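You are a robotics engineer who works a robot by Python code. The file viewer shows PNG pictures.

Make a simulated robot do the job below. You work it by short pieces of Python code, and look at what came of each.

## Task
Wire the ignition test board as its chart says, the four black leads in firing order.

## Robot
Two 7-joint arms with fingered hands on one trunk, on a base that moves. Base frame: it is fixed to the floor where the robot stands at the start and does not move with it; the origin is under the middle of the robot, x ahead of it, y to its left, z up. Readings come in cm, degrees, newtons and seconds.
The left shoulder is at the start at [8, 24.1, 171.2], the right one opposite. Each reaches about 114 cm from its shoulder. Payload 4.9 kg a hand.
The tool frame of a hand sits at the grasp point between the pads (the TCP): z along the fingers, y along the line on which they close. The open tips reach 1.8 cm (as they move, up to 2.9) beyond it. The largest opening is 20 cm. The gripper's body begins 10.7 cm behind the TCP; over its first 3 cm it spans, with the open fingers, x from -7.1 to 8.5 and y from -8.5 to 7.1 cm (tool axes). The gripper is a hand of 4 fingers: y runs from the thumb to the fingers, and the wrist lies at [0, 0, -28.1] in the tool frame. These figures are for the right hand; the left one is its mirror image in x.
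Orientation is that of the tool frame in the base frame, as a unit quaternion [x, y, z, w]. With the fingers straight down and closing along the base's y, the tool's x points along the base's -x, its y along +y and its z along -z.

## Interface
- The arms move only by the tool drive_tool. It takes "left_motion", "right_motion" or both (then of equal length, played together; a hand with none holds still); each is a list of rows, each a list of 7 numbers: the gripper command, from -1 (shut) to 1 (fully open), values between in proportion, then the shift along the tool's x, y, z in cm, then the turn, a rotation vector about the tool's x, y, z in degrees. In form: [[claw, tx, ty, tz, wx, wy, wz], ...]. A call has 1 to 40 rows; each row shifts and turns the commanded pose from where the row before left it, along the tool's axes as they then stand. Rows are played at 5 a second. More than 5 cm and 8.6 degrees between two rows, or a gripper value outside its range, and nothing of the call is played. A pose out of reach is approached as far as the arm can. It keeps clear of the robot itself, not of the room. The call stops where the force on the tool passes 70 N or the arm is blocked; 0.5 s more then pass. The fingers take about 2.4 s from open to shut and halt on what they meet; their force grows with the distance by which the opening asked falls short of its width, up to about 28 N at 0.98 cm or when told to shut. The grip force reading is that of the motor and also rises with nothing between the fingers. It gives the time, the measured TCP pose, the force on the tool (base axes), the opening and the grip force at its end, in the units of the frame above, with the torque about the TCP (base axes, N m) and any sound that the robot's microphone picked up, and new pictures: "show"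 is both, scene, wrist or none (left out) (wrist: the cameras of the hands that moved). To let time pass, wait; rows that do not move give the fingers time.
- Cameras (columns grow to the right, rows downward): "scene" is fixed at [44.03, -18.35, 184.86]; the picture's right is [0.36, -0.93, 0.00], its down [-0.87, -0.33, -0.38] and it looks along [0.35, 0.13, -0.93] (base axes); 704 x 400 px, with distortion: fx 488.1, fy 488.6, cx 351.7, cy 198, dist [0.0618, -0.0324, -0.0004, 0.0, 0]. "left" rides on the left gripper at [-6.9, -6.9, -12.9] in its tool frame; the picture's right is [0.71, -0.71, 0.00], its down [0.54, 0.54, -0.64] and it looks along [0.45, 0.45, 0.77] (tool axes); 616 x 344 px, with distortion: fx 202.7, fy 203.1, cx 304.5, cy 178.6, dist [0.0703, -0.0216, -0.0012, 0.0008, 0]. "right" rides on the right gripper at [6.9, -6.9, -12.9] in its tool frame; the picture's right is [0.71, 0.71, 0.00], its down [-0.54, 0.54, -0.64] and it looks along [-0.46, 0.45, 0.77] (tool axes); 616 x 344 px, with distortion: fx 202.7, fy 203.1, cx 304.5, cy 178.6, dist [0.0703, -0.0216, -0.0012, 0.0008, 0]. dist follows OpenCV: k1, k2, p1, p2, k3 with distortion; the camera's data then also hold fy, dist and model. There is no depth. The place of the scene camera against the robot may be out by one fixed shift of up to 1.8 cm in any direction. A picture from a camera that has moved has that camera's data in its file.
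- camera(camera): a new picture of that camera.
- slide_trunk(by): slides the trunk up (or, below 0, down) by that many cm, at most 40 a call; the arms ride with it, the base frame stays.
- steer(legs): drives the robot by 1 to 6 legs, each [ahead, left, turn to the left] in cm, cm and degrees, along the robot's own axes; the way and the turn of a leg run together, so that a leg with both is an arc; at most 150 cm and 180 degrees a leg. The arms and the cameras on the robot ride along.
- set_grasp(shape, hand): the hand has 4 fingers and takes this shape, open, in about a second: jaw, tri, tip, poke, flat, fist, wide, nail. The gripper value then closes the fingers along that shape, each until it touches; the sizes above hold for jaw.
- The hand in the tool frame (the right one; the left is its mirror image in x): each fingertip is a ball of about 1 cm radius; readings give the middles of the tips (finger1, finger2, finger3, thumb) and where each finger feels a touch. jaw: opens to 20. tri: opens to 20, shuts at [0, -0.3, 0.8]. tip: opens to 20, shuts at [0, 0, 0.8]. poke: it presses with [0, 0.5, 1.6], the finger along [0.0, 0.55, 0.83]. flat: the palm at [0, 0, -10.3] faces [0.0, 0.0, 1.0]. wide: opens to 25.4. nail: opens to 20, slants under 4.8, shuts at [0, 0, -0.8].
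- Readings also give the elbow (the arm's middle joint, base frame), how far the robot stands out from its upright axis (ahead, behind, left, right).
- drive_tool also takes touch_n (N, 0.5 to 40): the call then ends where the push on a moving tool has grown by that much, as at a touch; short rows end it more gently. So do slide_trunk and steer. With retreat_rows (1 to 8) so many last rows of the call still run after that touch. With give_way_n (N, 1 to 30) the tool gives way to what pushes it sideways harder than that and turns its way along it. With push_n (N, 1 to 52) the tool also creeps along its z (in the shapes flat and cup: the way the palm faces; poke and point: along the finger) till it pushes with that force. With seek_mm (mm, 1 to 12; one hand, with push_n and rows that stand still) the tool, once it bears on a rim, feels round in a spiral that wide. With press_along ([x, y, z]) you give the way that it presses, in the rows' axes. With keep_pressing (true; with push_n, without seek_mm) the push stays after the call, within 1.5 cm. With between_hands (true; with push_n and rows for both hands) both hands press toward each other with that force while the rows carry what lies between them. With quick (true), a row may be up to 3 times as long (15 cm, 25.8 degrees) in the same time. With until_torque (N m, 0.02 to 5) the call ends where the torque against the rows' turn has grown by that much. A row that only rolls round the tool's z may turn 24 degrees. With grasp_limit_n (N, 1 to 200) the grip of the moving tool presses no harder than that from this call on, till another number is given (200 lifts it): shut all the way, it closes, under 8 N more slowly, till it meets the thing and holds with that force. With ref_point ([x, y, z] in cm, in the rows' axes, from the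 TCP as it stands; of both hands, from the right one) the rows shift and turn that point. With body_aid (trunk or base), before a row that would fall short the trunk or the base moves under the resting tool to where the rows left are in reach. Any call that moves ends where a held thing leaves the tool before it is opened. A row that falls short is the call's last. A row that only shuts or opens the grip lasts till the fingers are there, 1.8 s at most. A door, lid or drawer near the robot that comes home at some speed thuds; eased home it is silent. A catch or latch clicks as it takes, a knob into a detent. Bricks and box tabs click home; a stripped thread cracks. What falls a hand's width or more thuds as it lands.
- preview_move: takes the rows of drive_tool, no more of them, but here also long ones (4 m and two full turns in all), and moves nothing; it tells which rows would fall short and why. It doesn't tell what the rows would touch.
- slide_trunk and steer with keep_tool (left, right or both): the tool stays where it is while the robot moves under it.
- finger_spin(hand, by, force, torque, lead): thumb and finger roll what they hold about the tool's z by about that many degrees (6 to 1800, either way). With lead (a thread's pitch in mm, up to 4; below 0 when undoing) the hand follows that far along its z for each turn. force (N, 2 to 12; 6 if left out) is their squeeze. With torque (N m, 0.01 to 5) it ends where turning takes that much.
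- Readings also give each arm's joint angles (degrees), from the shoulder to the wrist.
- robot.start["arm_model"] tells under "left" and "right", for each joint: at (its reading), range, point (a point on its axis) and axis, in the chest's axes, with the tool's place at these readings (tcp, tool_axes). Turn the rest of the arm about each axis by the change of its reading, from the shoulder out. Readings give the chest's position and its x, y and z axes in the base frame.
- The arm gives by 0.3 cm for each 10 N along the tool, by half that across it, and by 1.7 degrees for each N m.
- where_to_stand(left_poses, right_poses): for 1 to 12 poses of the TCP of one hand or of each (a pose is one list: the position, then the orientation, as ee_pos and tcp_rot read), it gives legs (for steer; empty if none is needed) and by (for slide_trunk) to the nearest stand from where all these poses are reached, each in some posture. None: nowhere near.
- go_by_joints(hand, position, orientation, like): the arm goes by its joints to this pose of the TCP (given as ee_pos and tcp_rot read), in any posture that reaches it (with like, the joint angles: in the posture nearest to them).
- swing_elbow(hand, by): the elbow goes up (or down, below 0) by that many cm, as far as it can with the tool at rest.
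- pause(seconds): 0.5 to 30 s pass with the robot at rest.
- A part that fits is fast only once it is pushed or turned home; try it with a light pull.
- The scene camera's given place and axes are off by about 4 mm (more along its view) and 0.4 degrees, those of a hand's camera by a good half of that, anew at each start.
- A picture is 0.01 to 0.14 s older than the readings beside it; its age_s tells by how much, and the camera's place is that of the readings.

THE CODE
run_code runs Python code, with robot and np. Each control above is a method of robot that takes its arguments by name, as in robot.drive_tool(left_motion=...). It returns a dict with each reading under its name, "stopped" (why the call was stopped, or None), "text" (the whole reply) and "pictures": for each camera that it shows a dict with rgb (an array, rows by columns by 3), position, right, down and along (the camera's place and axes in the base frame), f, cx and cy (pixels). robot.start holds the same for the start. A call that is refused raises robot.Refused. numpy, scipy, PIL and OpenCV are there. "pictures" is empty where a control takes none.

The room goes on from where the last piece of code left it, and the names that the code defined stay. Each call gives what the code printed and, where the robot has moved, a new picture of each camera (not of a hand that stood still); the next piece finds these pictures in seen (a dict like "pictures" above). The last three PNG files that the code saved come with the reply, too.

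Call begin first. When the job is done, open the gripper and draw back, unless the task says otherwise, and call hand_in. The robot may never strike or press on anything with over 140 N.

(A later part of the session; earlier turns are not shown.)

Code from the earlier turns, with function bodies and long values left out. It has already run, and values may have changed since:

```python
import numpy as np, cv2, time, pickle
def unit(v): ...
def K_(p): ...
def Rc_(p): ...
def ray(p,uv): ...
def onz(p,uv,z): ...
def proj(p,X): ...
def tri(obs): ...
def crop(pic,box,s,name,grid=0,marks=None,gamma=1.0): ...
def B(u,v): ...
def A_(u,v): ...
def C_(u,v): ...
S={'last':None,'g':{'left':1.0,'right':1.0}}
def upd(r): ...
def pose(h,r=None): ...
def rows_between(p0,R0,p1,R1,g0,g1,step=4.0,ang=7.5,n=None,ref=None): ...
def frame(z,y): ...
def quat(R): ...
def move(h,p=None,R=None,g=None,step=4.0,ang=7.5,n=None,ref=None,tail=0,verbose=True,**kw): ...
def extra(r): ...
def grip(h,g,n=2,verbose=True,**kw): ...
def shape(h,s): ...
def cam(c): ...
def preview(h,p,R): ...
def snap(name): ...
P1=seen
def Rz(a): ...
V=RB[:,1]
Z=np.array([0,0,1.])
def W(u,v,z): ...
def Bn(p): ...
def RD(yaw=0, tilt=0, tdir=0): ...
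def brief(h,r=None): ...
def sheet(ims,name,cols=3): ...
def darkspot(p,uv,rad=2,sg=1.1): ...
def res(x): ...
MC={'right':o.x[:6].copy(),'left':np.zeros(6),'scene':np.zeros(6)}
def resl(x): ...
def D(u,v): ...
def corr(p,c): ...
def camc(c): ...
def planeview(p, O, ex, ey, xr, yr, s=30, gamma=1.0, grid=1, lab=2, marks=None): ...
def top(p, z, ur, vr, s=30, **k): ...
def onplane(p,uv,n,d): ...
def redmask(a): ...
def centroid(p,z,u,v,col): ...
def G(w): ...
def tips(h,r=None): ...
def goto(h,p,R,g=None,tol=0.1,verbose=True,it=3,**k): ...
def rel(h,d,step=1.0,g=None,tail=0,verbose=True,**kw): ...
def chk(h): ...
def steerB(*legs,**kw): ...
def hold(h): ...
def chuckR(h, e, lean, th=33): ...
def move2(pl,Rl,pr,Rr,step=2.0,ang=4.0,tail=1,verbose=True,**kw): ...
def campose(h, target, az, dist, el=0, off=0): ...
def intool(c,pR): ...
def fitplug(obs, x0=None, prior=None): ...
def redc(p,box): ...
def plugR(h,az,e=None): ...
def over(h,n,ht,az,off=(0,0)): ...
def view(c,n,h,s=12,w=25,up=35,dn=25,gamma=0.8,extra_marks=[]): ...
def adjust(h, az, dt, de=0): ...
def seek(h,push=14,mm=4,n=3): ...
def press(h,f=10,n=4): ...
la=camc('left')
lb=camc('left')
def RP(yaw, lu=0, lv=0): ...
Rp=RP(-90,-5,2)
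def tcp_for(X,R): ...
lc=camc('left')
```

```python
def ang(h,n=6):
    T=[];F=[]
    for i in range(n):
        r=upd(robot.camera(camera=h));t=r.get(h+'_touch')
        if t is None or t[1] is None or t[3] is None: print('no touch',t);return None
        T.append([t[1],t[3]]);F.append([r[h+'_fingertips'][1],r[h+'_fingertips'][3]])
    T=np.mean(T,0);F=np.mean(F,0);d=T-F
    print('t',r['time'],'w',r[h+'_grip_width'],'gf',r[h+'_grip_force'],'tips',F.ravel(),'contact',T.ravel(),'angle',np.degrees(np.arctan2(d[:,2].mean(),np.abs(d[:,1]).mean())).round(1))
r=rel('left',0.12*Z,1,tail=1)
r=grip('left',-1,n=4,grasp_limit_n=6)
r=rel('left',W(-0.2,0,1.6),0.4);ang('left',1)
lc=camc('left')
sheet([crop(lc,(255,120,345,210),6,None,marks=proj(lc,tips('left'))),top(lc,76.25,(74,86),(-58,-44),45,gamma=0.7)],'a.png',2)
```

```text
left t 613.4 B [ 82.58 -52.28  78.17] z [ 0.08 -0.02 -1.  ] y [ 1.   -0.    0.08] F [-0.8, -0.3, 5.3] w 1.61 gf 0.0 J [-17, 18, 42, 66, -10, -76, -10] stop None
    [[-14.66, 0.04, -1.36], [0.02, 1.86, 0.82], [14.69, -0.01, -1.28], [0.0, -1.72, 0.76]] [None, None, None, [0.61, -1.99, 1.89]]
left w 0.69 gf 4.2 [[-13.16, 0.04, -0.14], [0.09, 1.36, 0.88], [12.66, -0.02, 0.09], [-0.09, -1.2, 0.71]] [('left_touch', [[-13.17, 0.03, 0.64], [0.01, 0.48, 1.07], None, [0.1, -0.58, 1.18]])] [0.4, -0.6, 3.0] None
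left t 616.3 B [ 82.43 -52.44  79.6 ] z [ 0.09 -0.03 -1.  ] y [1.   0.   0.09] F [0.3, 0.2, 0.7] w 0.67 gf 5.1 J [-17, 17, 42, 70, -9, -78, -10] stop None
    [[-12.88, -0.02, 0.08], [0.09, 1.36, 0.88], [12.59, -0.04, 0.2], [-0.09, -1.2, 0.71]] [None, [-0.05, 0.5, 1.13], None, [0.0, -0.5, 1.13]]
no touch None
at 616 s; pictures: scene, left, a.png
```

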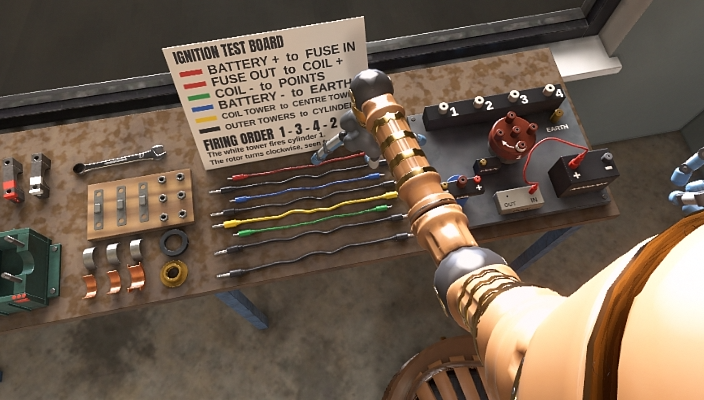

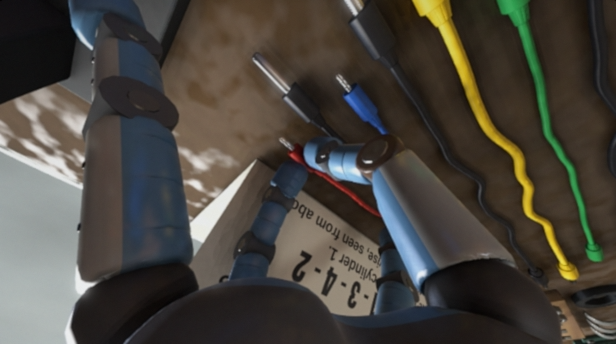

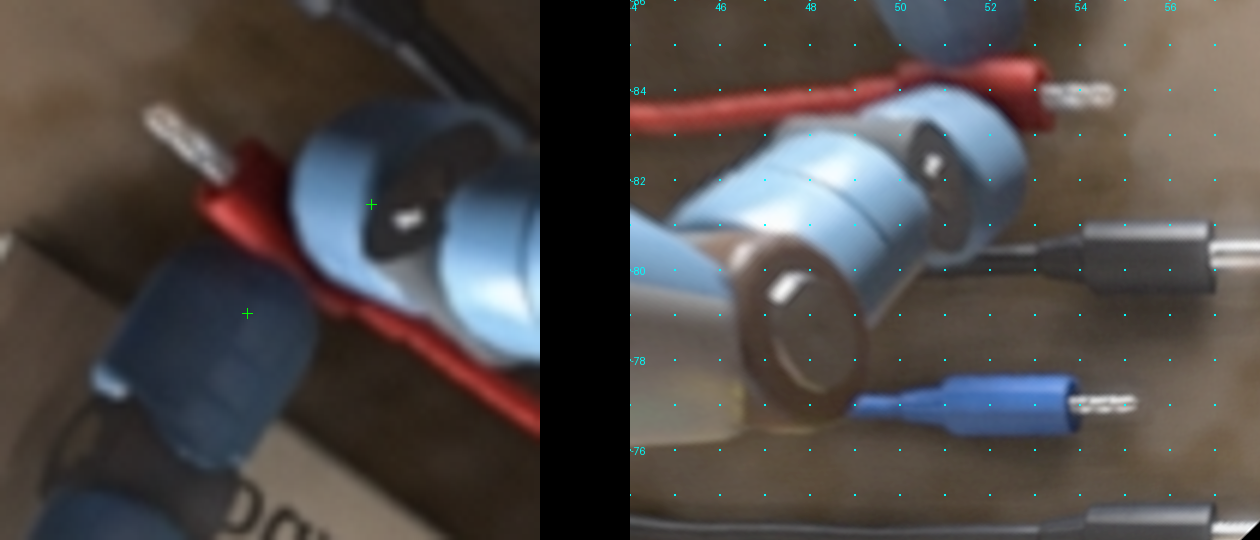

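```python
def ang(h,r=None):
    r=r or S['last'];t=r.get(h+'_touch')
    if t is None or t[1] is None or t[3] is None: print('no touch',t);return None
    T=np.array([t[1],t[3]]);F=np.array([r[h+'_fingertips'][1],r[h+'_fingertips'][3]]);d=T-F
    print('   t',r['time'],'w',r[h+'_grip_width'],'gf',r[h+'_grip_force'],'tips',F.ravel(),'contact',T.ravel(),'angle',np.degrees(np.arctan2(d[:,2].mean(),np.abs(d[:,1]).mean())).round(1),r['stopped'])
Rp=RP(-90,0,1)
r=goto('left',tcp_for(W(80.1,-49.3,78.6),Rp),Rp,step=0.7,ang=1.5,it=1);ang('left')
lc=camc('left');ims=[top(lc,76.25,(74,86),(-58,-44),45,gamma=0.7)]
r=rel('left',-1.2*Z,0.12,touch_n=2.5);ang('left');print(Bn(tips('left')))
r=press('left',16,n=6);ang('left');print(Bn(tips('left')))
lc=camc('left');ims+=[crop(lc,(255,120,345,210),6,None,marks=proj(lc,tips('left')))]
sheet(ims,'a.png',2)
```

```text
left t 618.7 B [ 79.99 -49.26  79.18] z [ 0.   -0.02 -1.  ] y [ 1. -0.  0.] F [-0.2, 0.0, -0.9] w 0.67 gf 5.3 J [-15, 17, 42, 70, -10, -83, -13] stop None
   t 618.7 w 0.67 gf 5.3 tips [ 0.09  1.36  0.88 -0.09 -1.2   0.71] contact [ 0.04  0.41  1.15 -0.01 -0.47  1.11] angle 21.7 None
left t 621.0 B [ 80.07 -49.27  78.22] z [ 0.   -0.02 -1.  ] y [ 1. -0.  0.] F [0.2, -0.3, 2.4] w 0.68 gf 5.0 J [-14, 17, 42, 67, -10, -81, -13] stop None
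    [[-12.88, -0.02, 0.08], [0.09, 1.36, 0.88], [12.32, -0.02, 0.21], [-0.09, -1.2, 0.71]] [None, [0.0, 0.54, 0.98], None, [0.04, -0.44, 1.0]]
   t 621.0 w 0.68 gf 5.0 tips [ 0.09  1.36  0.88 -0.09 -1.2   0.71] contact [ 0.    0.54  0.98  0.04 -0.44  1.  ] angle 13.9 None
[[ 80.02 -62.15  78.41]
 [ 81.43 -49.21  77.34]
 [ 80.09 -36.96  77.76]
 [ 78.87 -49.37  77.51]]
left t 622.4 B [ 80.1  -49.31  77.95] z [-0.   -0.02 -1.  ] y [ 1. -0. -0.] F [-1.0, -0.1, 15.4] w 0.76 gf 4.9 J [-13, 18, 42, 66, -11, -80, -13] stop None
   went [ 0.02 -0.04 -0.27] [None, [0.04, 0.68, 1.19], None, [0.09, -0.51, 1.1]]
   t 622.4 w 0.76 gf 4.9 tips [-0.08  1.29  0.8   0.03 -1.08  0.7 ] contact [ 0.04  0.68  1.19  0.09 -0.51  1.1 ] angle 33.8 None
[[ 80.04 -62.19  78.09]
 [ 81.39 -49.41  77.15]
 [ 80.11 -37.    77.53]
 [ 79.02 -49.29  77.25]]
at 622 s; pictures: scene, left, a.png
```

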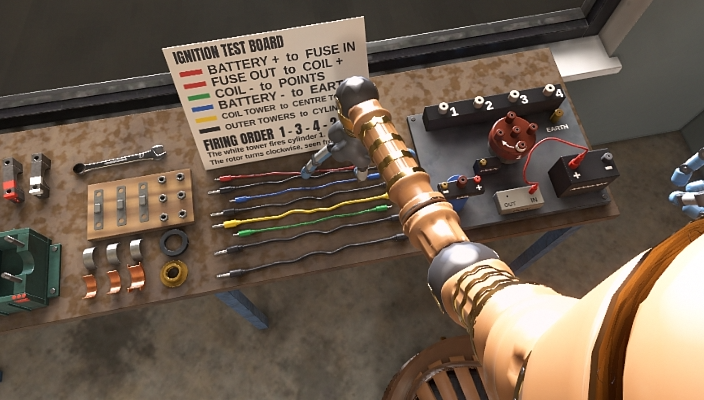

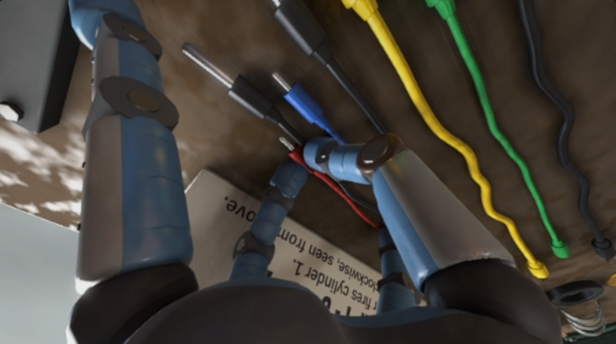

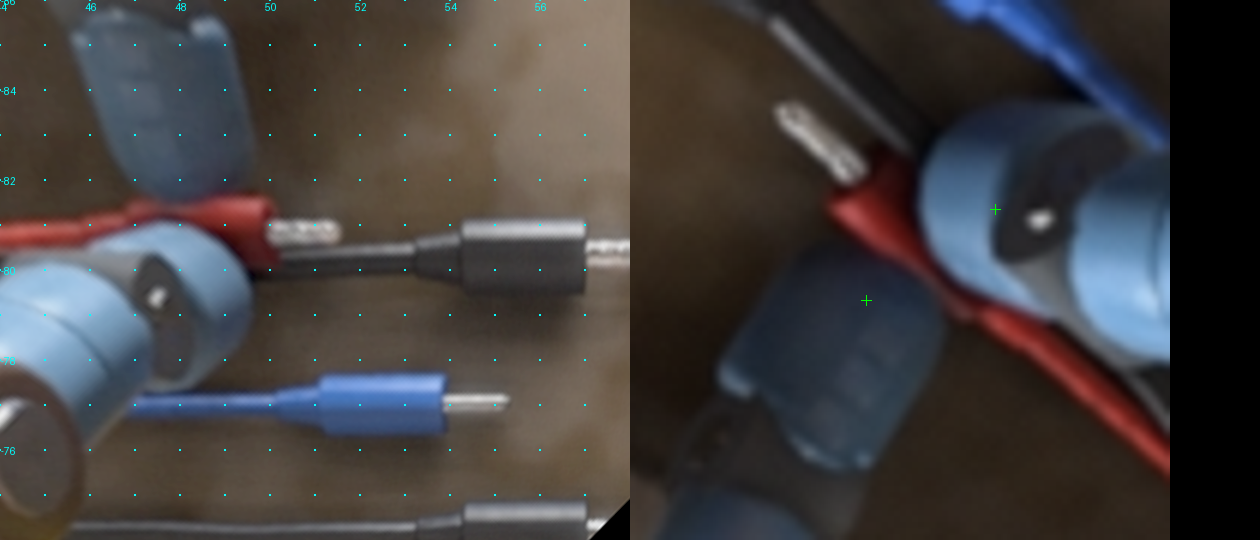

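```python
r=rel('left',2.0*Z,0.4,tail=1,verbose=False);ang('left')
for i in range(3):
    r=grip('left',-1,n=1,verbose=False);ang('left')
lc=camc('left')
sheet([top(lc,76.25,(74,86),(-58,-44),45,gamma=0.7),crop(lc,(255,120,345,210),6,None,marks=proj(lc,tips('left')))],'a.png',2)
```

```text
t 623.7 w 0.75 gf 4.5 tips [ 0.01  1.2   0.83 -0.03 -1.24  0.65] contact [ 0.06  0.5   1.08 -0.01 -0.43  1.07] angle 23.9 None
   t 624.1 w 0.75 gf 4.8 tips [ 0.01  1.2   0.83 -0.03 -1.24  0.65] contact [-0.01  0.47  1.11 -0.05 -0.58  1.08] angle 27.1 None
   t 624.4 w 0.75 gf 5.0 tips [ 0.01  1.2   0.83 -0.03 -1.24  0.65] contact [-0.03  0.52  1.17  0.06 -0.51  1.11] angle 29.6 None
   t 624.7 w 0.75 gf 4.4 tips [ 0.01  1.2   0.83 -0.03 -1.24  0.65] contact [-0.02  0.49  1.1   0.02 -0.51  1.12] angle 27.2 None
at 625 s; pictures: scene, left, a.png
```

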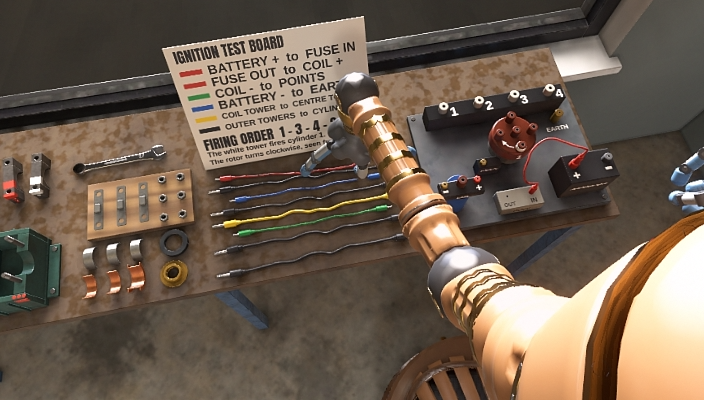

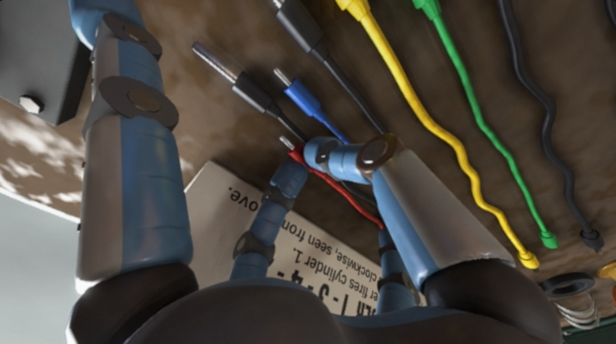

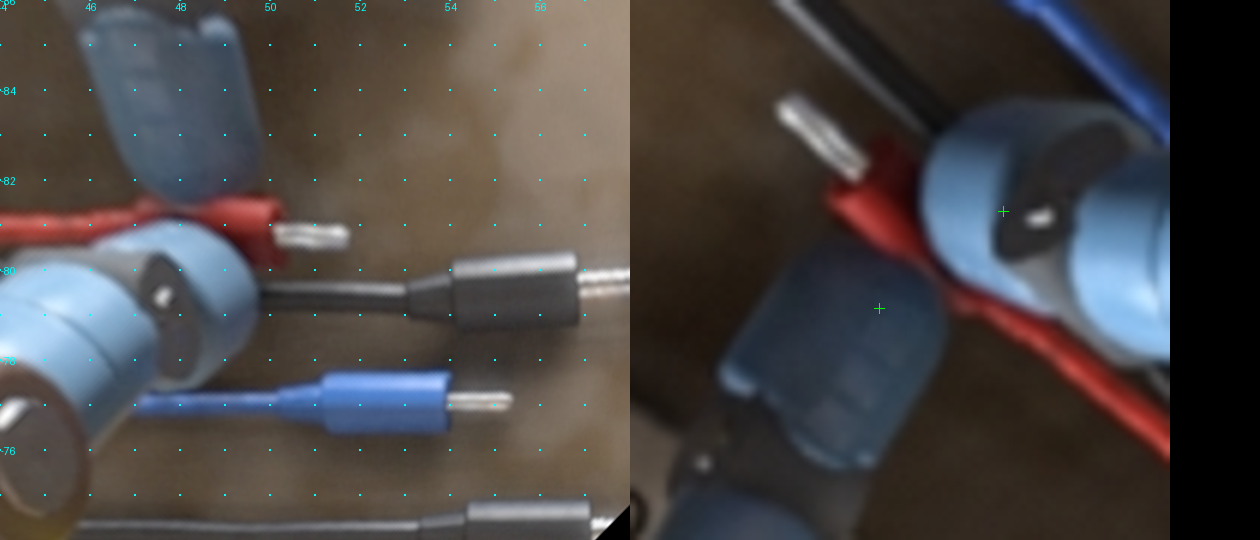

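```python
ims=[crop(camc('left'),(270,125,330,185),6,None)]
for lim in (9,13,18):
    r=grip('left',-1,n=4,verbose=False,grasp_limit_n=lim);ang('left')
    if r['stopped']:break
ims+=[crop(camc('left'),(270,125,330,185),6,None)]
if not r['stopped']:
  for k in range(2):
    rows=[[-1,0.8*s,0.5*s,-0.5*s,0,0,3*s] for s in [1,1,-1,-1]*5]
    r=upd(robot.drive_tool(left_motion=rows));ang('left');ims+=[crop(camc('left'),(270,125,330,185),6,None)]
    if r['stopped']:break
sheet(ims,'a.png',4)
```

```text
t 625.6 w 0.75 gf 4.9 tips [ 0.01  1.2   0.83 -0.03 -1.24  0.65] contact [ 0.02  0.57  1.05  0.01 -0.5   1.08] angle 25.4 None
   t 626.5 w 0.75 gf 5.3 tips [ 0.01  1.2   0.83 -0.03 -1.24  0.65] contact [ 0.03  0.47  1.09  0.02 -0.48  1.11] angle 25.8 None
   t 627.4 w 0.75 gf 4.9 tips [ 0.01  1.2   0.83 -0.03 -1.24  0.65] contact [ 0.03  0.43  1.05 -0.02 -0.42  1.1 ] angle 22.8 None
   t 631.8 w 0.72 gf 5.3 tips [ 0.06  1.12  0.77 -0.03 -1.24  0.65] contact [-0.01  0.56  1.03  0.01 -0.46  1.1 ] angle 27.9 None
   t 636.2 w 0.72 gf 5.3 tips [ 0.06  1.12  0.77 -0.03 -1.24  0.65] contact [ 0.08  0.53  1.07 -0.04 -0.49  1.13] angle 30.2 None
at 636 s; pictures: scene, left, a.png
```

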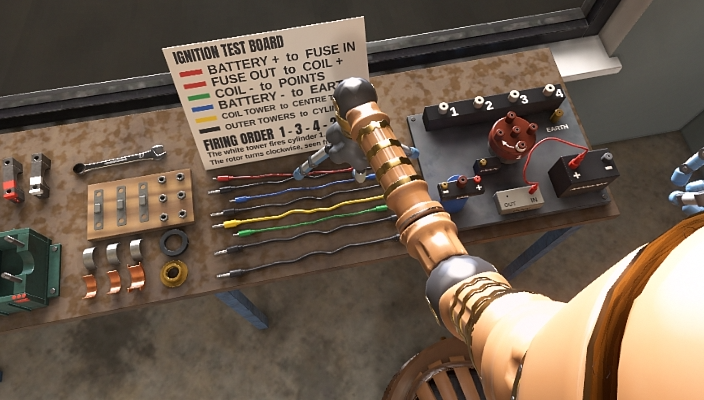

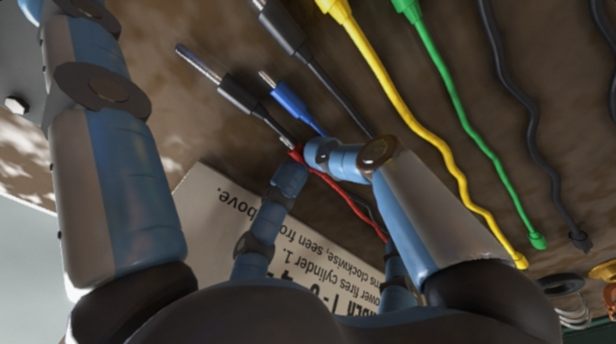

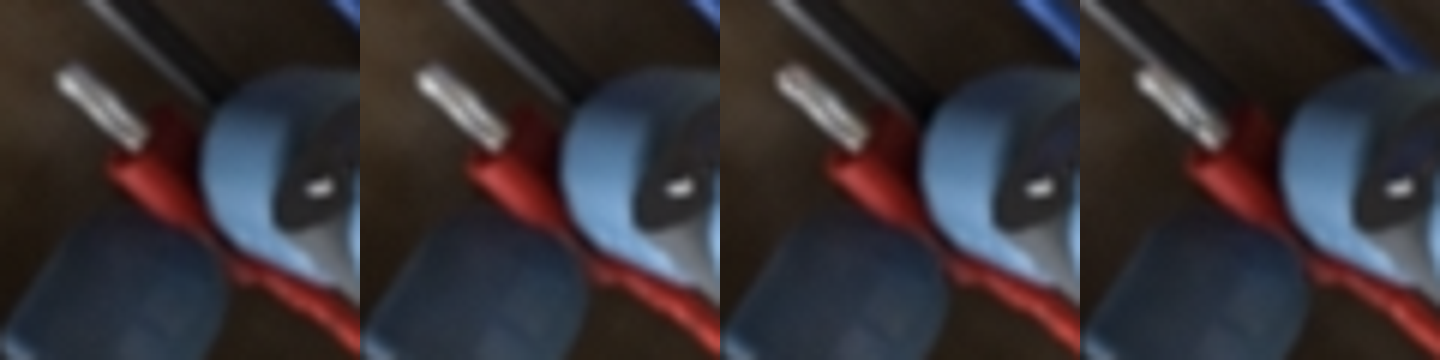

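```python
Rp=RP(-90,0,2)
r=move('left',tcp_for(W(81.5,-52,79.6),Rp),Rp,step=1.0,verbose=False);ang('left')
r=move('left',tcp_for(W(82,-61.5,79.6),Rp),Rp,step=1.2,verbose=False);ang('left')
r=goto('left',tcp_for(W(82,-62.3,78.5),Rp),Rp,step=0.6,it=1);ang('left');print(Bn(tips('left')))
lc=camc('left')
sheet([top(lc,77.15,(76,88),(-69,-57),45,gamma=0.7),top(lc,78.0,(76,88),(-69,-57),45,gamma=0.7)],'a.png',2)
```

```text
t 637.7 w 0.72 gf 5.0 tips [ 0.06  1.12  0.77 -0.03 -1.24  0.65] contact [-0.08  0.57  1.09  0.01 -0.5   1.08] angle 30.2 None
   t 639.6 w 0.72 gf 5.2 tips [ 0.06  1.12  0.77 -0.03 -1.24  0.65] contact [ 0.05  0.51  1.09  0.02 -0.39  1.13] angle 28.7 None
left t 641.3 B [ 82.03 -62.17  79.28] z [-0.   -0.03 -1.  ] y [ 1. -0. -0.] F [0.5, -0.6, -0.5] w 0.72 gf 5.6 J [-22, 21, 39, 64, -11, -81, 0] stop None
   t 641.3 w 0.72 gf 5.6 tips [ 0.06  1.12  0.77 -0.03 -1.24  0.65] contact [-0.02  0.49  1.08  0.02 -0.57  1.14] angle 31.6 None
[[ 82.03 -76.14  80.59]
 [ 83.15 -62.14  78.51]
 [ 82.03 -48.66  79.34]
 [ 80.79 -62.22  78.63]]
at 641 s; pictures: scene, left, a.png
```

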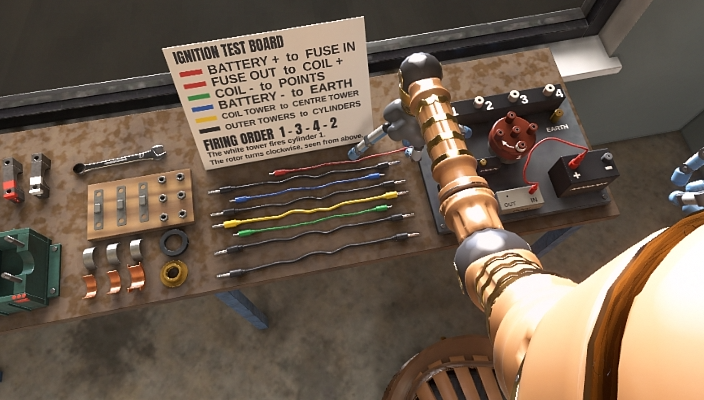

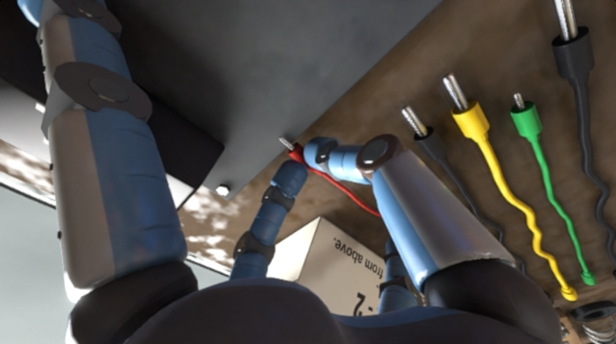

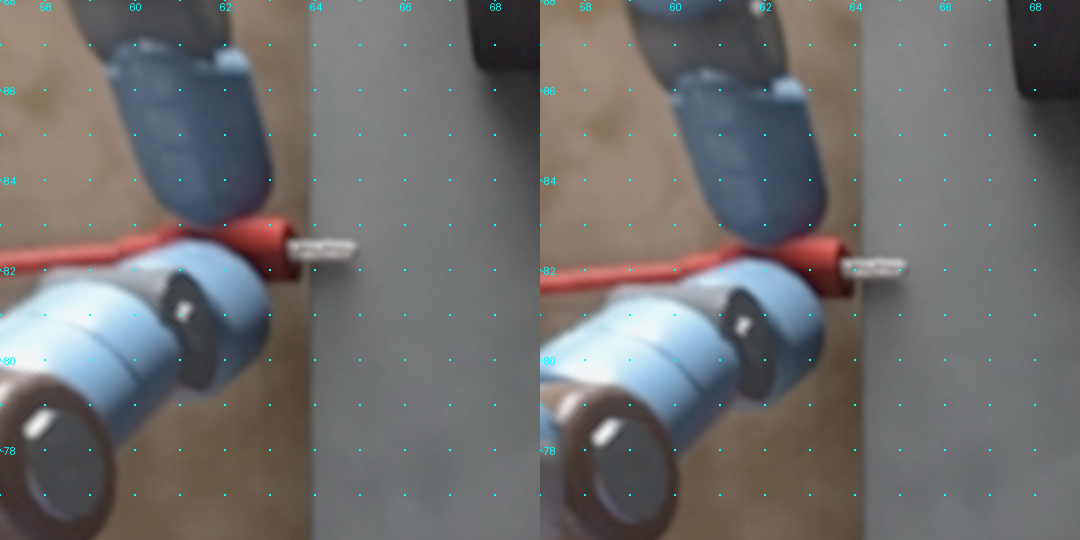

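```python
r=rel('left',-1.5*Z+0.05*V,0.15,touch_n=5);ang('left');print(Bn(tips('left')))
ims=[crop(camc('left'),(270,125,330,185),7,None)]
r=press('left',14,n=6);ang('left');print(Bn(tips('left')))
ims+=[crop(camc('left'),(270,125,330,185),7,None)]
r=grip('left',-1,n=4,verbose=False,grasp_limit_n=14);ang('left')
r=rel('left',2.0*Z,0.4,tail=1,verbose=False);ang('left')
r=grip('left',-1,n=2,verbose=False);ang('left')
ims+=[crop(camc('left'),(270,125,330,185),7,None)]
sheet(ims,'a.png',3)
```

```text
left t 643.5 B [ 82.   -62.15  78.69] z [-0.   -0.03 -1.  ] y [ 1. -0. -0.] F [-2.1, 0.9, 3.2] w 0.58 gf 4.7 J [-22, 21, 39, 63, -11, -80, 0] stop stopped in row 9 (left hand): the force on the tool changed by as much as was asked; the commanded pose now lies on the row's line, as far along as the tool got
    [[-13.57, -0.01, -0.54], [-0.05, 1.21, 0.77], [13.5, 0.0, -0.53], [-0.02, -1.08, 0.77]] [None, [-0.26, 0.56, 1.04], None, [-0.21, -0.47, 1.09]]
   t 643.5 w 0.58 gf 4.7 tips [-0.05  1.21  0.77 -0.02 -1.08  0.77] contact [-0.26  0.56  1.04 -0.21 -0.47  1.09] angle 25.1 stopped in row 9 (left hand): the force on the tool changed by as much as was asked; the commanded pose now lies on the row's line, as far along as the tool got
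[[ 81.99 -75.7   79.7 ]
 [ 83.21 -62.23  77.92]
 [ 82.   -48.64  78.75]
 [ 80.92 -62.2   77.92]]
left t 645.2 B [ 82.28 -62.1   78.52] z [ 0.   -0.03 -1.  ] y [1. 0. 0.] F [-2.9, 1.8, 13.6] w 0.68 gf 4.8 J [-21, 21, 39, 62, -11, -79, 0] stop None
   went [ 0.28  0.05 -0.17] [None, [-0.19, 0.55, 1.14], None, [-0.17, -0.53, 1.09]]
   t 645.2 w 0.68 gf 4.8 tips [-0.08  1.1   0.67 -0.02 -1.08  0.77] contact [-0.19  0.55  1.14 -0.17 -0.53  1.09] angle 35.7 None
[[ 82.33 -75.66  79.38]
 [ 83.38 -62.2   77.85]
 [ 82.3  -48.53  78.64]
 [ 81.2  -62.15  77.75]]
   t 646.1 w 0.83 gf 5.3 tips [-0.08  1.1   0.67 -0.02 -1.08  0.77] contact [-0.17  0.48  1.05 -0.19 -0.5   1.02] angle 27.7 None
no touch None
no touch None
at 649 s; pictures: scene, left, a.png
```

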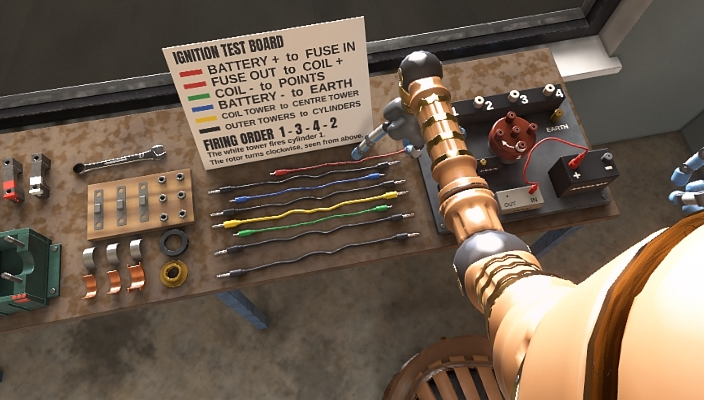

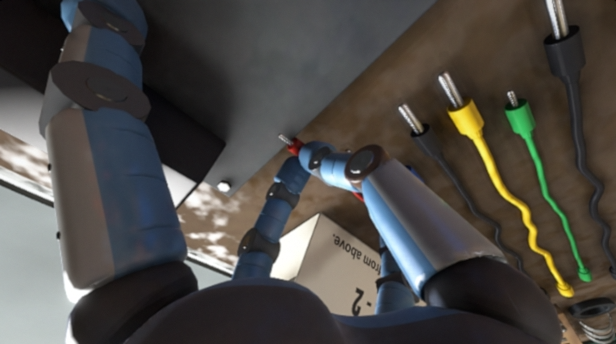

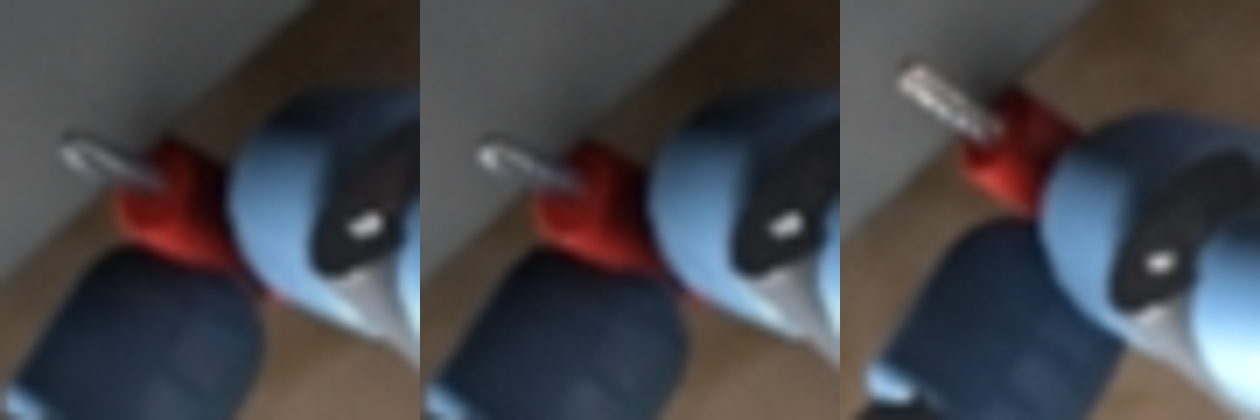

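```python
r=grip('left',G(5),n=2,grasp_limit_n=200)
r=rel('left',2*Z,1,tail=2);la=camc('left')
r=move('left',pose('left')[0]+W(-5,6,1),None,tail=2);lb=camc('left')
sheet([top(p,77.2,(77,87),(-68,-56),50,gamma=0.7) for p in (la,lb)],'a.png',2)
print(Bn(la['position']),Bn(lb['position']))
```

```text
left w 5.07 gf 0.0 [[-14.67, 0.04, -1.29], [0.02, 3.39, 0.77], [14.69, 0.03, -1.29], [-0.01, -3.5, 0.77]] [] [-0.5, 0.3, 0.3] None
left t 650.9 B [ 81.97 -62.2   81.88] z [ 0.   -0.03 -1.  ] y [ 1. -0.  0.] F [0.9, 0.1, -0.1] w 5.07 gf 0.0 J [-23, 20, 38, 69, -10, -85, 0] stop None
    [[-14.67, 0.04, -1.29], [0.02, 3.39, 0.77], [14.69, 0.03, -1.29], [-0.01, -3.5, 0.77]] None
left t 652.2 B [ 77.01 -56.29  82.83] z [-0.   -0.04 -1.  ] y [ 1.  0. -0.] F [0.3, 0.0, -0.3] w 5.07 gf 0.0 J [-24, 11, 40, 81, -5, -90, -2] stop None
[ 75.18 -68.61  94.98] [ 70.25 -62.56  96.04]
at 652 s; pictures: scene, left, a.png
```

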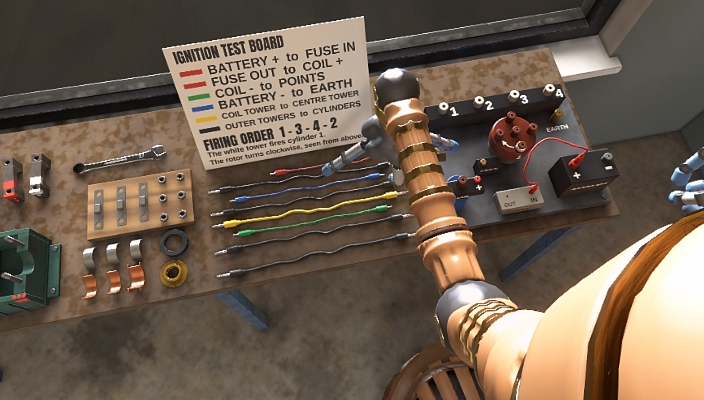

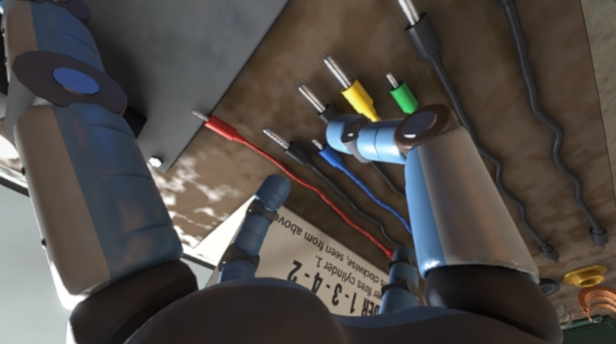

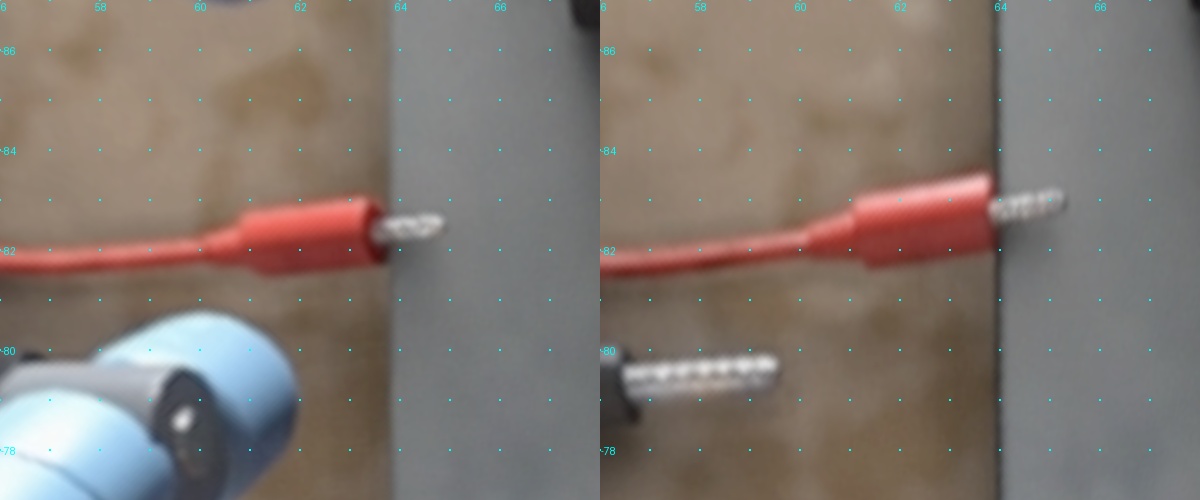

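```python
Rp=RP(-90+7,0,2.5)
grip('left',G(2.6),verbose=False)
r=move('left',tcp_for(W(82.1,-62.15,81),Rp),Rp,step=2,verbose=False)
r=goto('left',tcp_for(W(82.1,-62.15,78.5),Rp),Rp,step=1.0)
r=rel('left',-1.7*Z,0.13,touch_n=2.5);print(Bn(tips('left')))
ims=[crop(camc('left'),(270,125,330,185),7,None)]
r=grip('left',-1,n=5,grasp_limit_n=6);ang('left')
r=grip('left',-1,n=3,verbose=False,grasp_limit_n=14);ang('left')
r=rel('left',2.0*Z+0.3*V,0.4,tail=1,verbose=False);ang('left')
r=grip('left',-1,n=2,verbose=False);ang('left')
ims+=[crop(camc('left'),(270,125,330,185),7,None)]
sheet(ims,'a.png',2)
```

```text
left t 658.0 B [ 82.03 -62.07  79.28] z [ 0.   -0.04 -1.  ] y [ 0.99  0.12 -0.01] F [0.3, -0.2, -0.3] w 2.56 gf 0.1 J [-21, 21, 38, 64, -10, -81, 5] stop None
left t 661.1 B [ 82.15 -62.09  77.94] z [ 0.   -0.04 -1.  ] y [ 0.99  0.12 -0.01] F [-0.4, 0.1, 0.3] w 2.57 gf 0.0 J [-20, 21, 38, 61, -10, -79, 5] stop stopped in row 13 (left hand): the force on the tool changed by as much as was asked; the commanded pose now lies on the row's line, as far along as the tool got
    [[-14.67, 0.04, -1.29], [-0.08, 2.21, 0.79], [13.69, 0.0, -0.59], [0.0, -2.22, 0.78]] None
[[ 83.97 -76.58  79.88]
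 [ 84.36 -61.94  77.14]
 [ 80.5  -48.49  77.92]
 [ 79.95 -62.4   77.17]]
left w 0.85 gf 6.2 [[-12.95, 0.04, -0.08], [0.01, 1.47, 0.73], [12.94, -0.05, 0.0], [-0.01, -1.23, 0.8]] [('left_touch', [[-12.94, 0.03, 0.73], [0.06, 0.68, 0.53], None, [0.04, -0.54, 0.59]])] [0.6, -1.4, 0.6] None
   t 662.8 w 0.85 gf 6.2 tips [ 0.01  1.47  0.73 -0.01 -1.23  0.8 ] contact [ 0.06  0.68  0.53  0.04 -0.54  0.59] angle -15.5 None
   t 663.7 w 0.75 gf 14.1 tips [-0.02  1.36  0.68  0.03 -1.11  0.85] contact [ 0.06  0.64  0.47 -0.05 -0.53  0.63] angle -18.3 None
   t 665.3 w 0.75 gf 13.6 tips [-0.02  1.36  0.68  0.03 -1.11  0.85] contact [ 0.16  0.55  0.49  0.01 -0.5   0.54] angle -19.4 None
   t 665.8 w 0.75 gf 14.1 tips [-0.02  1.36  0.68  0.03 -1.11  0.85] contact [ 0.12  0.58  0.57  0.06 -0.45  0.54] angle -16.3 None
at 666 s; pictures: scene, left, a.png
```

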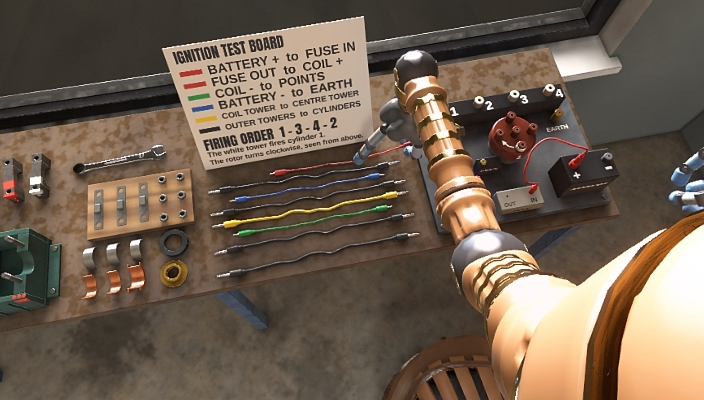

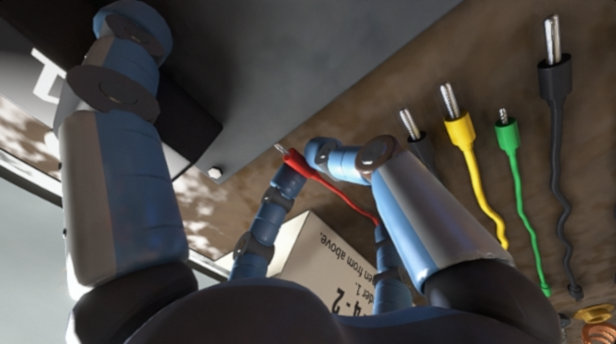

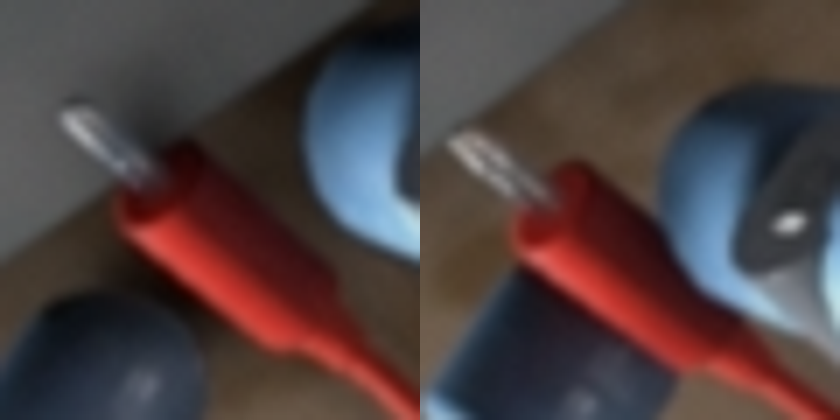

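```python
r=goto('left',W(82.15,-62.12,78.0),Rp,step=0.4,it=1)
r=grip('left',G(2.6),n=2,grasp_limit_n=200,verbose=False)
r=goto('left',W(82.2,-62.12,78.3),Rp,step=0.4)
ims=[crop(camc('left'),(270,125,330,185),7,None)]
r=grip('left',-1,n=5,grasp_limit_n=6);ang('left')
r=grip('left',-1,n=3,verbose=False,grasp_limit_n=15);ang('left')
r=rel('left',2.0*Z+0.3*V,0.4,tail=1,verbose=False);ang('left')
r=grip('left',-1,n=2,verbose=False);ang('left')
ims+=[crop(camc('left'),(270,125,330,185),7,None)]
sheet(ims,'a.png',2)
```

```text
left t 668.3 B [ 82.24 -62.12  78.19] z [ 0.   -0.06 -1.  ] y [ 0.99  0.12 -0.  ] F [-3.0, 3.6, 10.5] w 0.75 gf 14.0 J [-20, 21, 38, 62, -9, -79, 5] stop None
left t 674.6 B [ 82.2  -62.14  78.35] z [ 0.   -0.04 -1.  ] y [ 0.99  0.13 -0.  ] F [-0.4, -0.4, -0.1] w 2.68 gf 0.1 J [-21, 21, 38, 62, -10, -79, 6] stop None
left w 0.88 gf 6.6 [[-12.22, 0.01, 0.26], [0.13, 1.23, 0.75], [11.51, -0.08, 0.58], [0.06, -1.46, 0.77]] [('left_touch', [[-12.18, 0.0, 1.25], [-0.01, 0.48, 1.01], None, [-0.04, -0.6, 0.87]])] [1.0, 1.1, 2.0] None
   t 676.9 w 0.88 gf 6.6 tips [ 0.13  1.23  0.75  0.06 -1.46  0.77] contact [-0.01  0.48  1.01 -0.04 -0.6   0.87] angle 12.6 None
   t 677.8 w 0.87 gf 15.3 tips [ 0.07  1.19  0.64  0.02 -1.38  0.7 ] contact [-0.02  0.45  0.84 -0.05 -0.58  1.01] angle 18.3 None
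   t 679.4 w 0.86 gf 14.8 tips [ 0.07  1.19  0.64  0.02 -1.38  0.7 ] contact [-0.01  0.53  0.87 -0.07 -0.67  0.86] angle 15.9 None
   t 680.0 w 0.87 gf 15.2 tips [ 0.07  1.19  0.64  0.02 -1.38  0.7 ] contact [ 0.02  0.4   0.87 -0.04 -0.59  0.91] angle 15.6 None
at 680 s; pictures: scene, left, a.png
```

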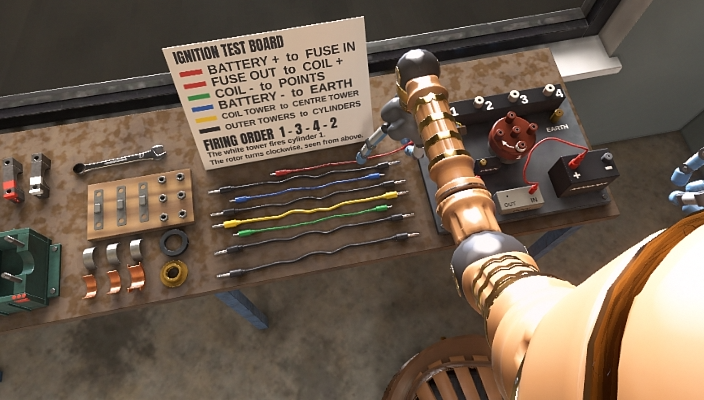

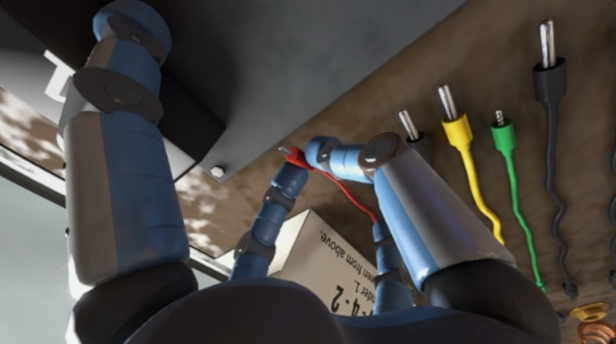

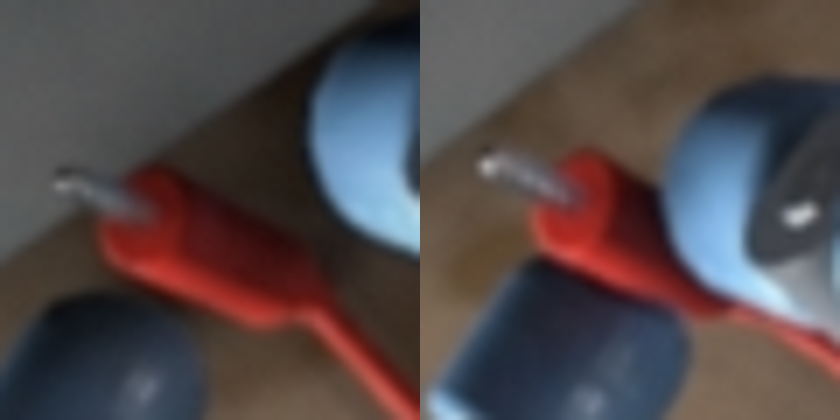

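```python
r=rel('left',-0.3*V-1.3*Z,0.4,verbose=False)
r=rel('left',-1.0*Z,0.1,touch_n=1.5)
r=grip('left',G(2.6),n=2,grasp_limit_n=200,verbose=False)
r=rel('left',-0.8*Z,0.1,touch_n=2.5)
ims=[crop(camc('left'),(270,125,330,185),7,None)]
r=grip('left',-1,n=5,grasp_limit_n=6);ang('left')
r=grip('left',-1,n=3,verbose=False,grasp_limit_n=16);ang('left')
r=rel('left',2.0*Z+0.3*V,0.4,tail=1,verbose=False);ang('left')
r=grip('left',-1,n=2,verbose=False);ang('left')
ims+=[crop(camc('left'),(270,125,330,185),7,None)]
sheet(ims,'a.png',2)
```

```text
left t 682.9 B [ 82.12 -62.21  78.86] z [ 0.   -0.04 -1.  ] y [ 0.99  0.13 -0.  ] F [0.0, 0.8, 1.2] w 0.87 gf 15.1 J [-20, 21, 37, 63, -10, -80, 6] stop stopped in row 5 (left hand): the force on the tool changed by as much as was asked; the commanded pose now lies on the row's line, as far along as the tool got
    [[-11.62, 0.03, 0.71], [0.0, 1.19, 0.68], [11.51, -0.08, 0.58], [0.02, -1.38, 0.7]] [[-11.57, -0.05, 1.5], [0.03, 0.46, 0.94], None, [-0.16, -0.52, 0.84]]
left t 686.6 B [ 82.16 -62.31  78.01] z [ 0.   -0.04 -1.  ] y [ 0.99  0.13 -0.  ] F [-0.1, 0.1, 0.1] w 2.63 gf 0.2 J [-20, 21, 37, 61, -10, -79, 6] stop None
    [[-14.64, 0.06, -1.28], [-0.03, 2.19, 0.86], [14.59, -0.02, -1.29], [0.0, -2.39, 0.77]] None
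left w 0.41 gf 6.3 [[-13.31, -0.01, -0.28], [0.07, 1.15, 0.78], [13.16, -0.02, -0.3], [-0.03, -0.95, 0.8]] [('left_touch', [None, [0.17, 0.51, 0.31], None, [0.09, -0.41, 0.3]])] [-0.5, 0.9, 0.3] None
   t 688.3 w 0.41 gf 6.3 tips [ 0.07  1.15  0.78 -0.03 -0.95  0.8 ] contact [ 0.17  0.51  0.31  0.09 -0.41  0.3 ] angle -39.4 None
   t 689.4 w 0.35 gf 16.1 tips [ 0.08  0.96  0.77  0.02 -0.91  0.66] contact [ 0.12  0.48  0.26  0.08 -0.44  0.09] angle -48.7 None
   t 691.0 w 0.35 gf 15.4 tips [ 0.08  0.96  0.77  0.02 -0.91  0.66] contact [ 0.12  0.5   0.38  0.18 -0.41  0.13] angle -43.8 None
   t 691.5 w 0.35 gf 16.3 tips [ 0.08  0.96  0.77  0.02 -0.91  0.66] contact [ 0.07  0.61  0.28  0.08 -0.38  0.08] angle -50.6 None
at 692 s; pictures: scene, left, a.png
```

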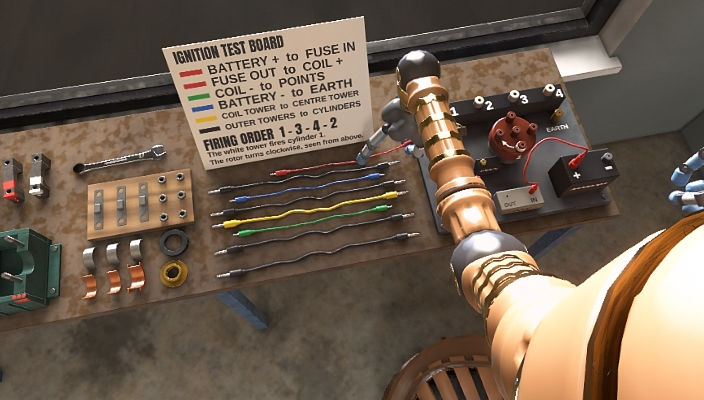

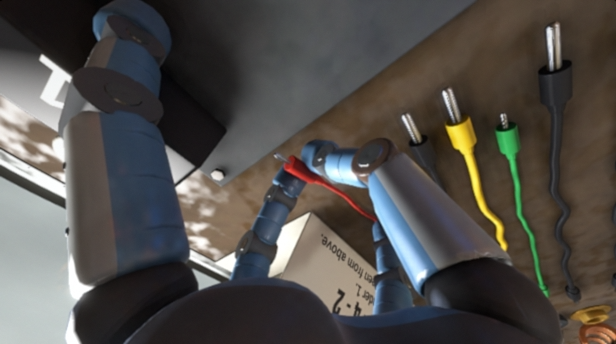

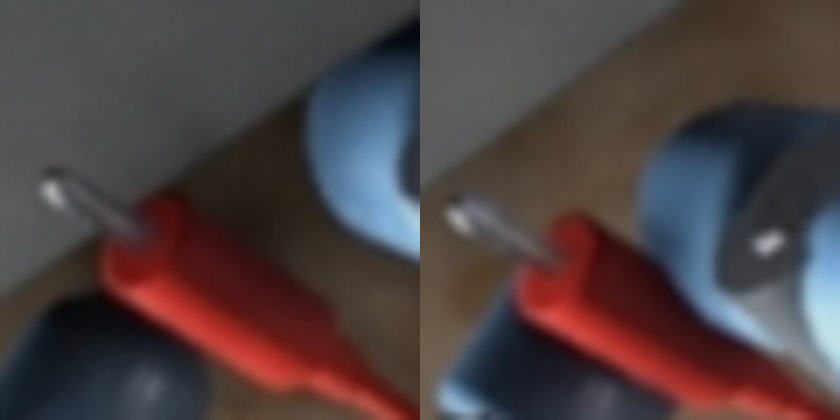

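```python
r=goto('left',W(82.16,-62.31,78.7),Rp,step=0.5,it=1)
r=rel('left',-0.7*Z,0.1,touch_n=1.5)
zz=pose('left')[0][2]
r=grip('left',G(2.4),n=2,grasp_limit_n=200,verbose=False)
ims=[crop(camc('left'),(270,125,330,185),7,None)]
r=goto('left',W(82.16,-62.31,78.01+0.8),Rp,step=0.3,it=2)
ims+=[crop(camc('left'),(270,125,330,185),7,None)]
r=grip('left',-1,n=5,grasp_limit_n=6);ang('left')
r=grip('left',-1,n=3,verbose=False,grasp_limit_n=16);ang('left')
r=rel('left',2.0*Z+0.3*V,0.4,tail=1,verbose=False);ang('left')
r=grip('left',-1,n=2,verbose=False);ang('left')
ims+=[crop(camc('left'),(270,125,330,185),7,None)]
sheet(ims,'a.png',3)
```

```text
left t 693.4 B [ 82.18 -62.55  78.69] z [ 0.   -0.04 -1.  ] y [ 0.99  0.12 -0.01] F [0.5, -0.4, 1.3] w 0.35 gf 16.3 J [-20, 21, 37, 63, -10, -80, 6] stop None
left t 694.6 B [ 82.18 -62.34  78.61] z [ 0.   -0.05 -1.  ] y [ 0.99  0.12 -0.01] F [-0.5, 0.8, 0.9] w 0.35 gf 15.7 J [-20, 21, 37, 63, -9, -80, 6] stop stopped in row 3 (left hand): the force on the tool changed by as much as was asked; the commanded pose now lies on the row's line, as far along as the tool got
    [[-11.78, -0.05, 0.59], [0.08, 0.96, 0.77], [11.56, 0.03, 0.58], [0.02, -0.91, 0.66]] [[-11.6, -0.02, 1.36], [0.11, 0.48, 0.3], None, [0.06, -0.44, 0.12]]
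left t 698.6 B [ 82.13 -62.36  78.8 ] z [ 0.   -0.04 -1.  ] y [ 0.99  0.12 -0.  ] F [0.0, 0.3, 0.3] w 2.42 gf 0.0 J [-20, 21, 37, 63, -10, -80, 6] stop None
left w 0.76 gf 5.6 [[-11.95, 0.03, 0.57], [0.01, 1.38, 0.79], [11.55, -0.07, 0.57], [-0.03, -1.34, 0.8]] [('left_touch', [None, [0.11, 0.61, 0.95], None, [-0.14, -0.65, 0.78]])] [-0.3, 0.1, 0.1] None
   t 700.7 w 0.76 gf 5.6 tips [ 0.01  1.38  0.79 -0.03 -1.34  0.8 ] contact [ 0.11  0.61  0.95 -0.14 -0.65  0.78] angle 5.5 None
   t 701.4 w 0.68 gf 16.2 tips [ 0.    1.27  0.77  0.   -1.22  0.87] contact [ 0.08  0.6   0.91 -0.03 -0.58  0.82] angle 3.9 None
   t 703.1 w 0.68 gf 15.6 tips [ 0.    1.27  0.77  0.   -1.22  0.87] contact [ 0.    0.53  0.91  0.01 -0.52  0.83] angle 4.0 None
   t 703.7 w 0.68 gf 16.3 tips [ 0.    1.27  0.77  0.   -1.22  0.87] contact [ 0.08  0.61  0.88  0.03 -0.61  0.75] angle -0.5 None
at 704 s; pictures: scene, left, a.png
```

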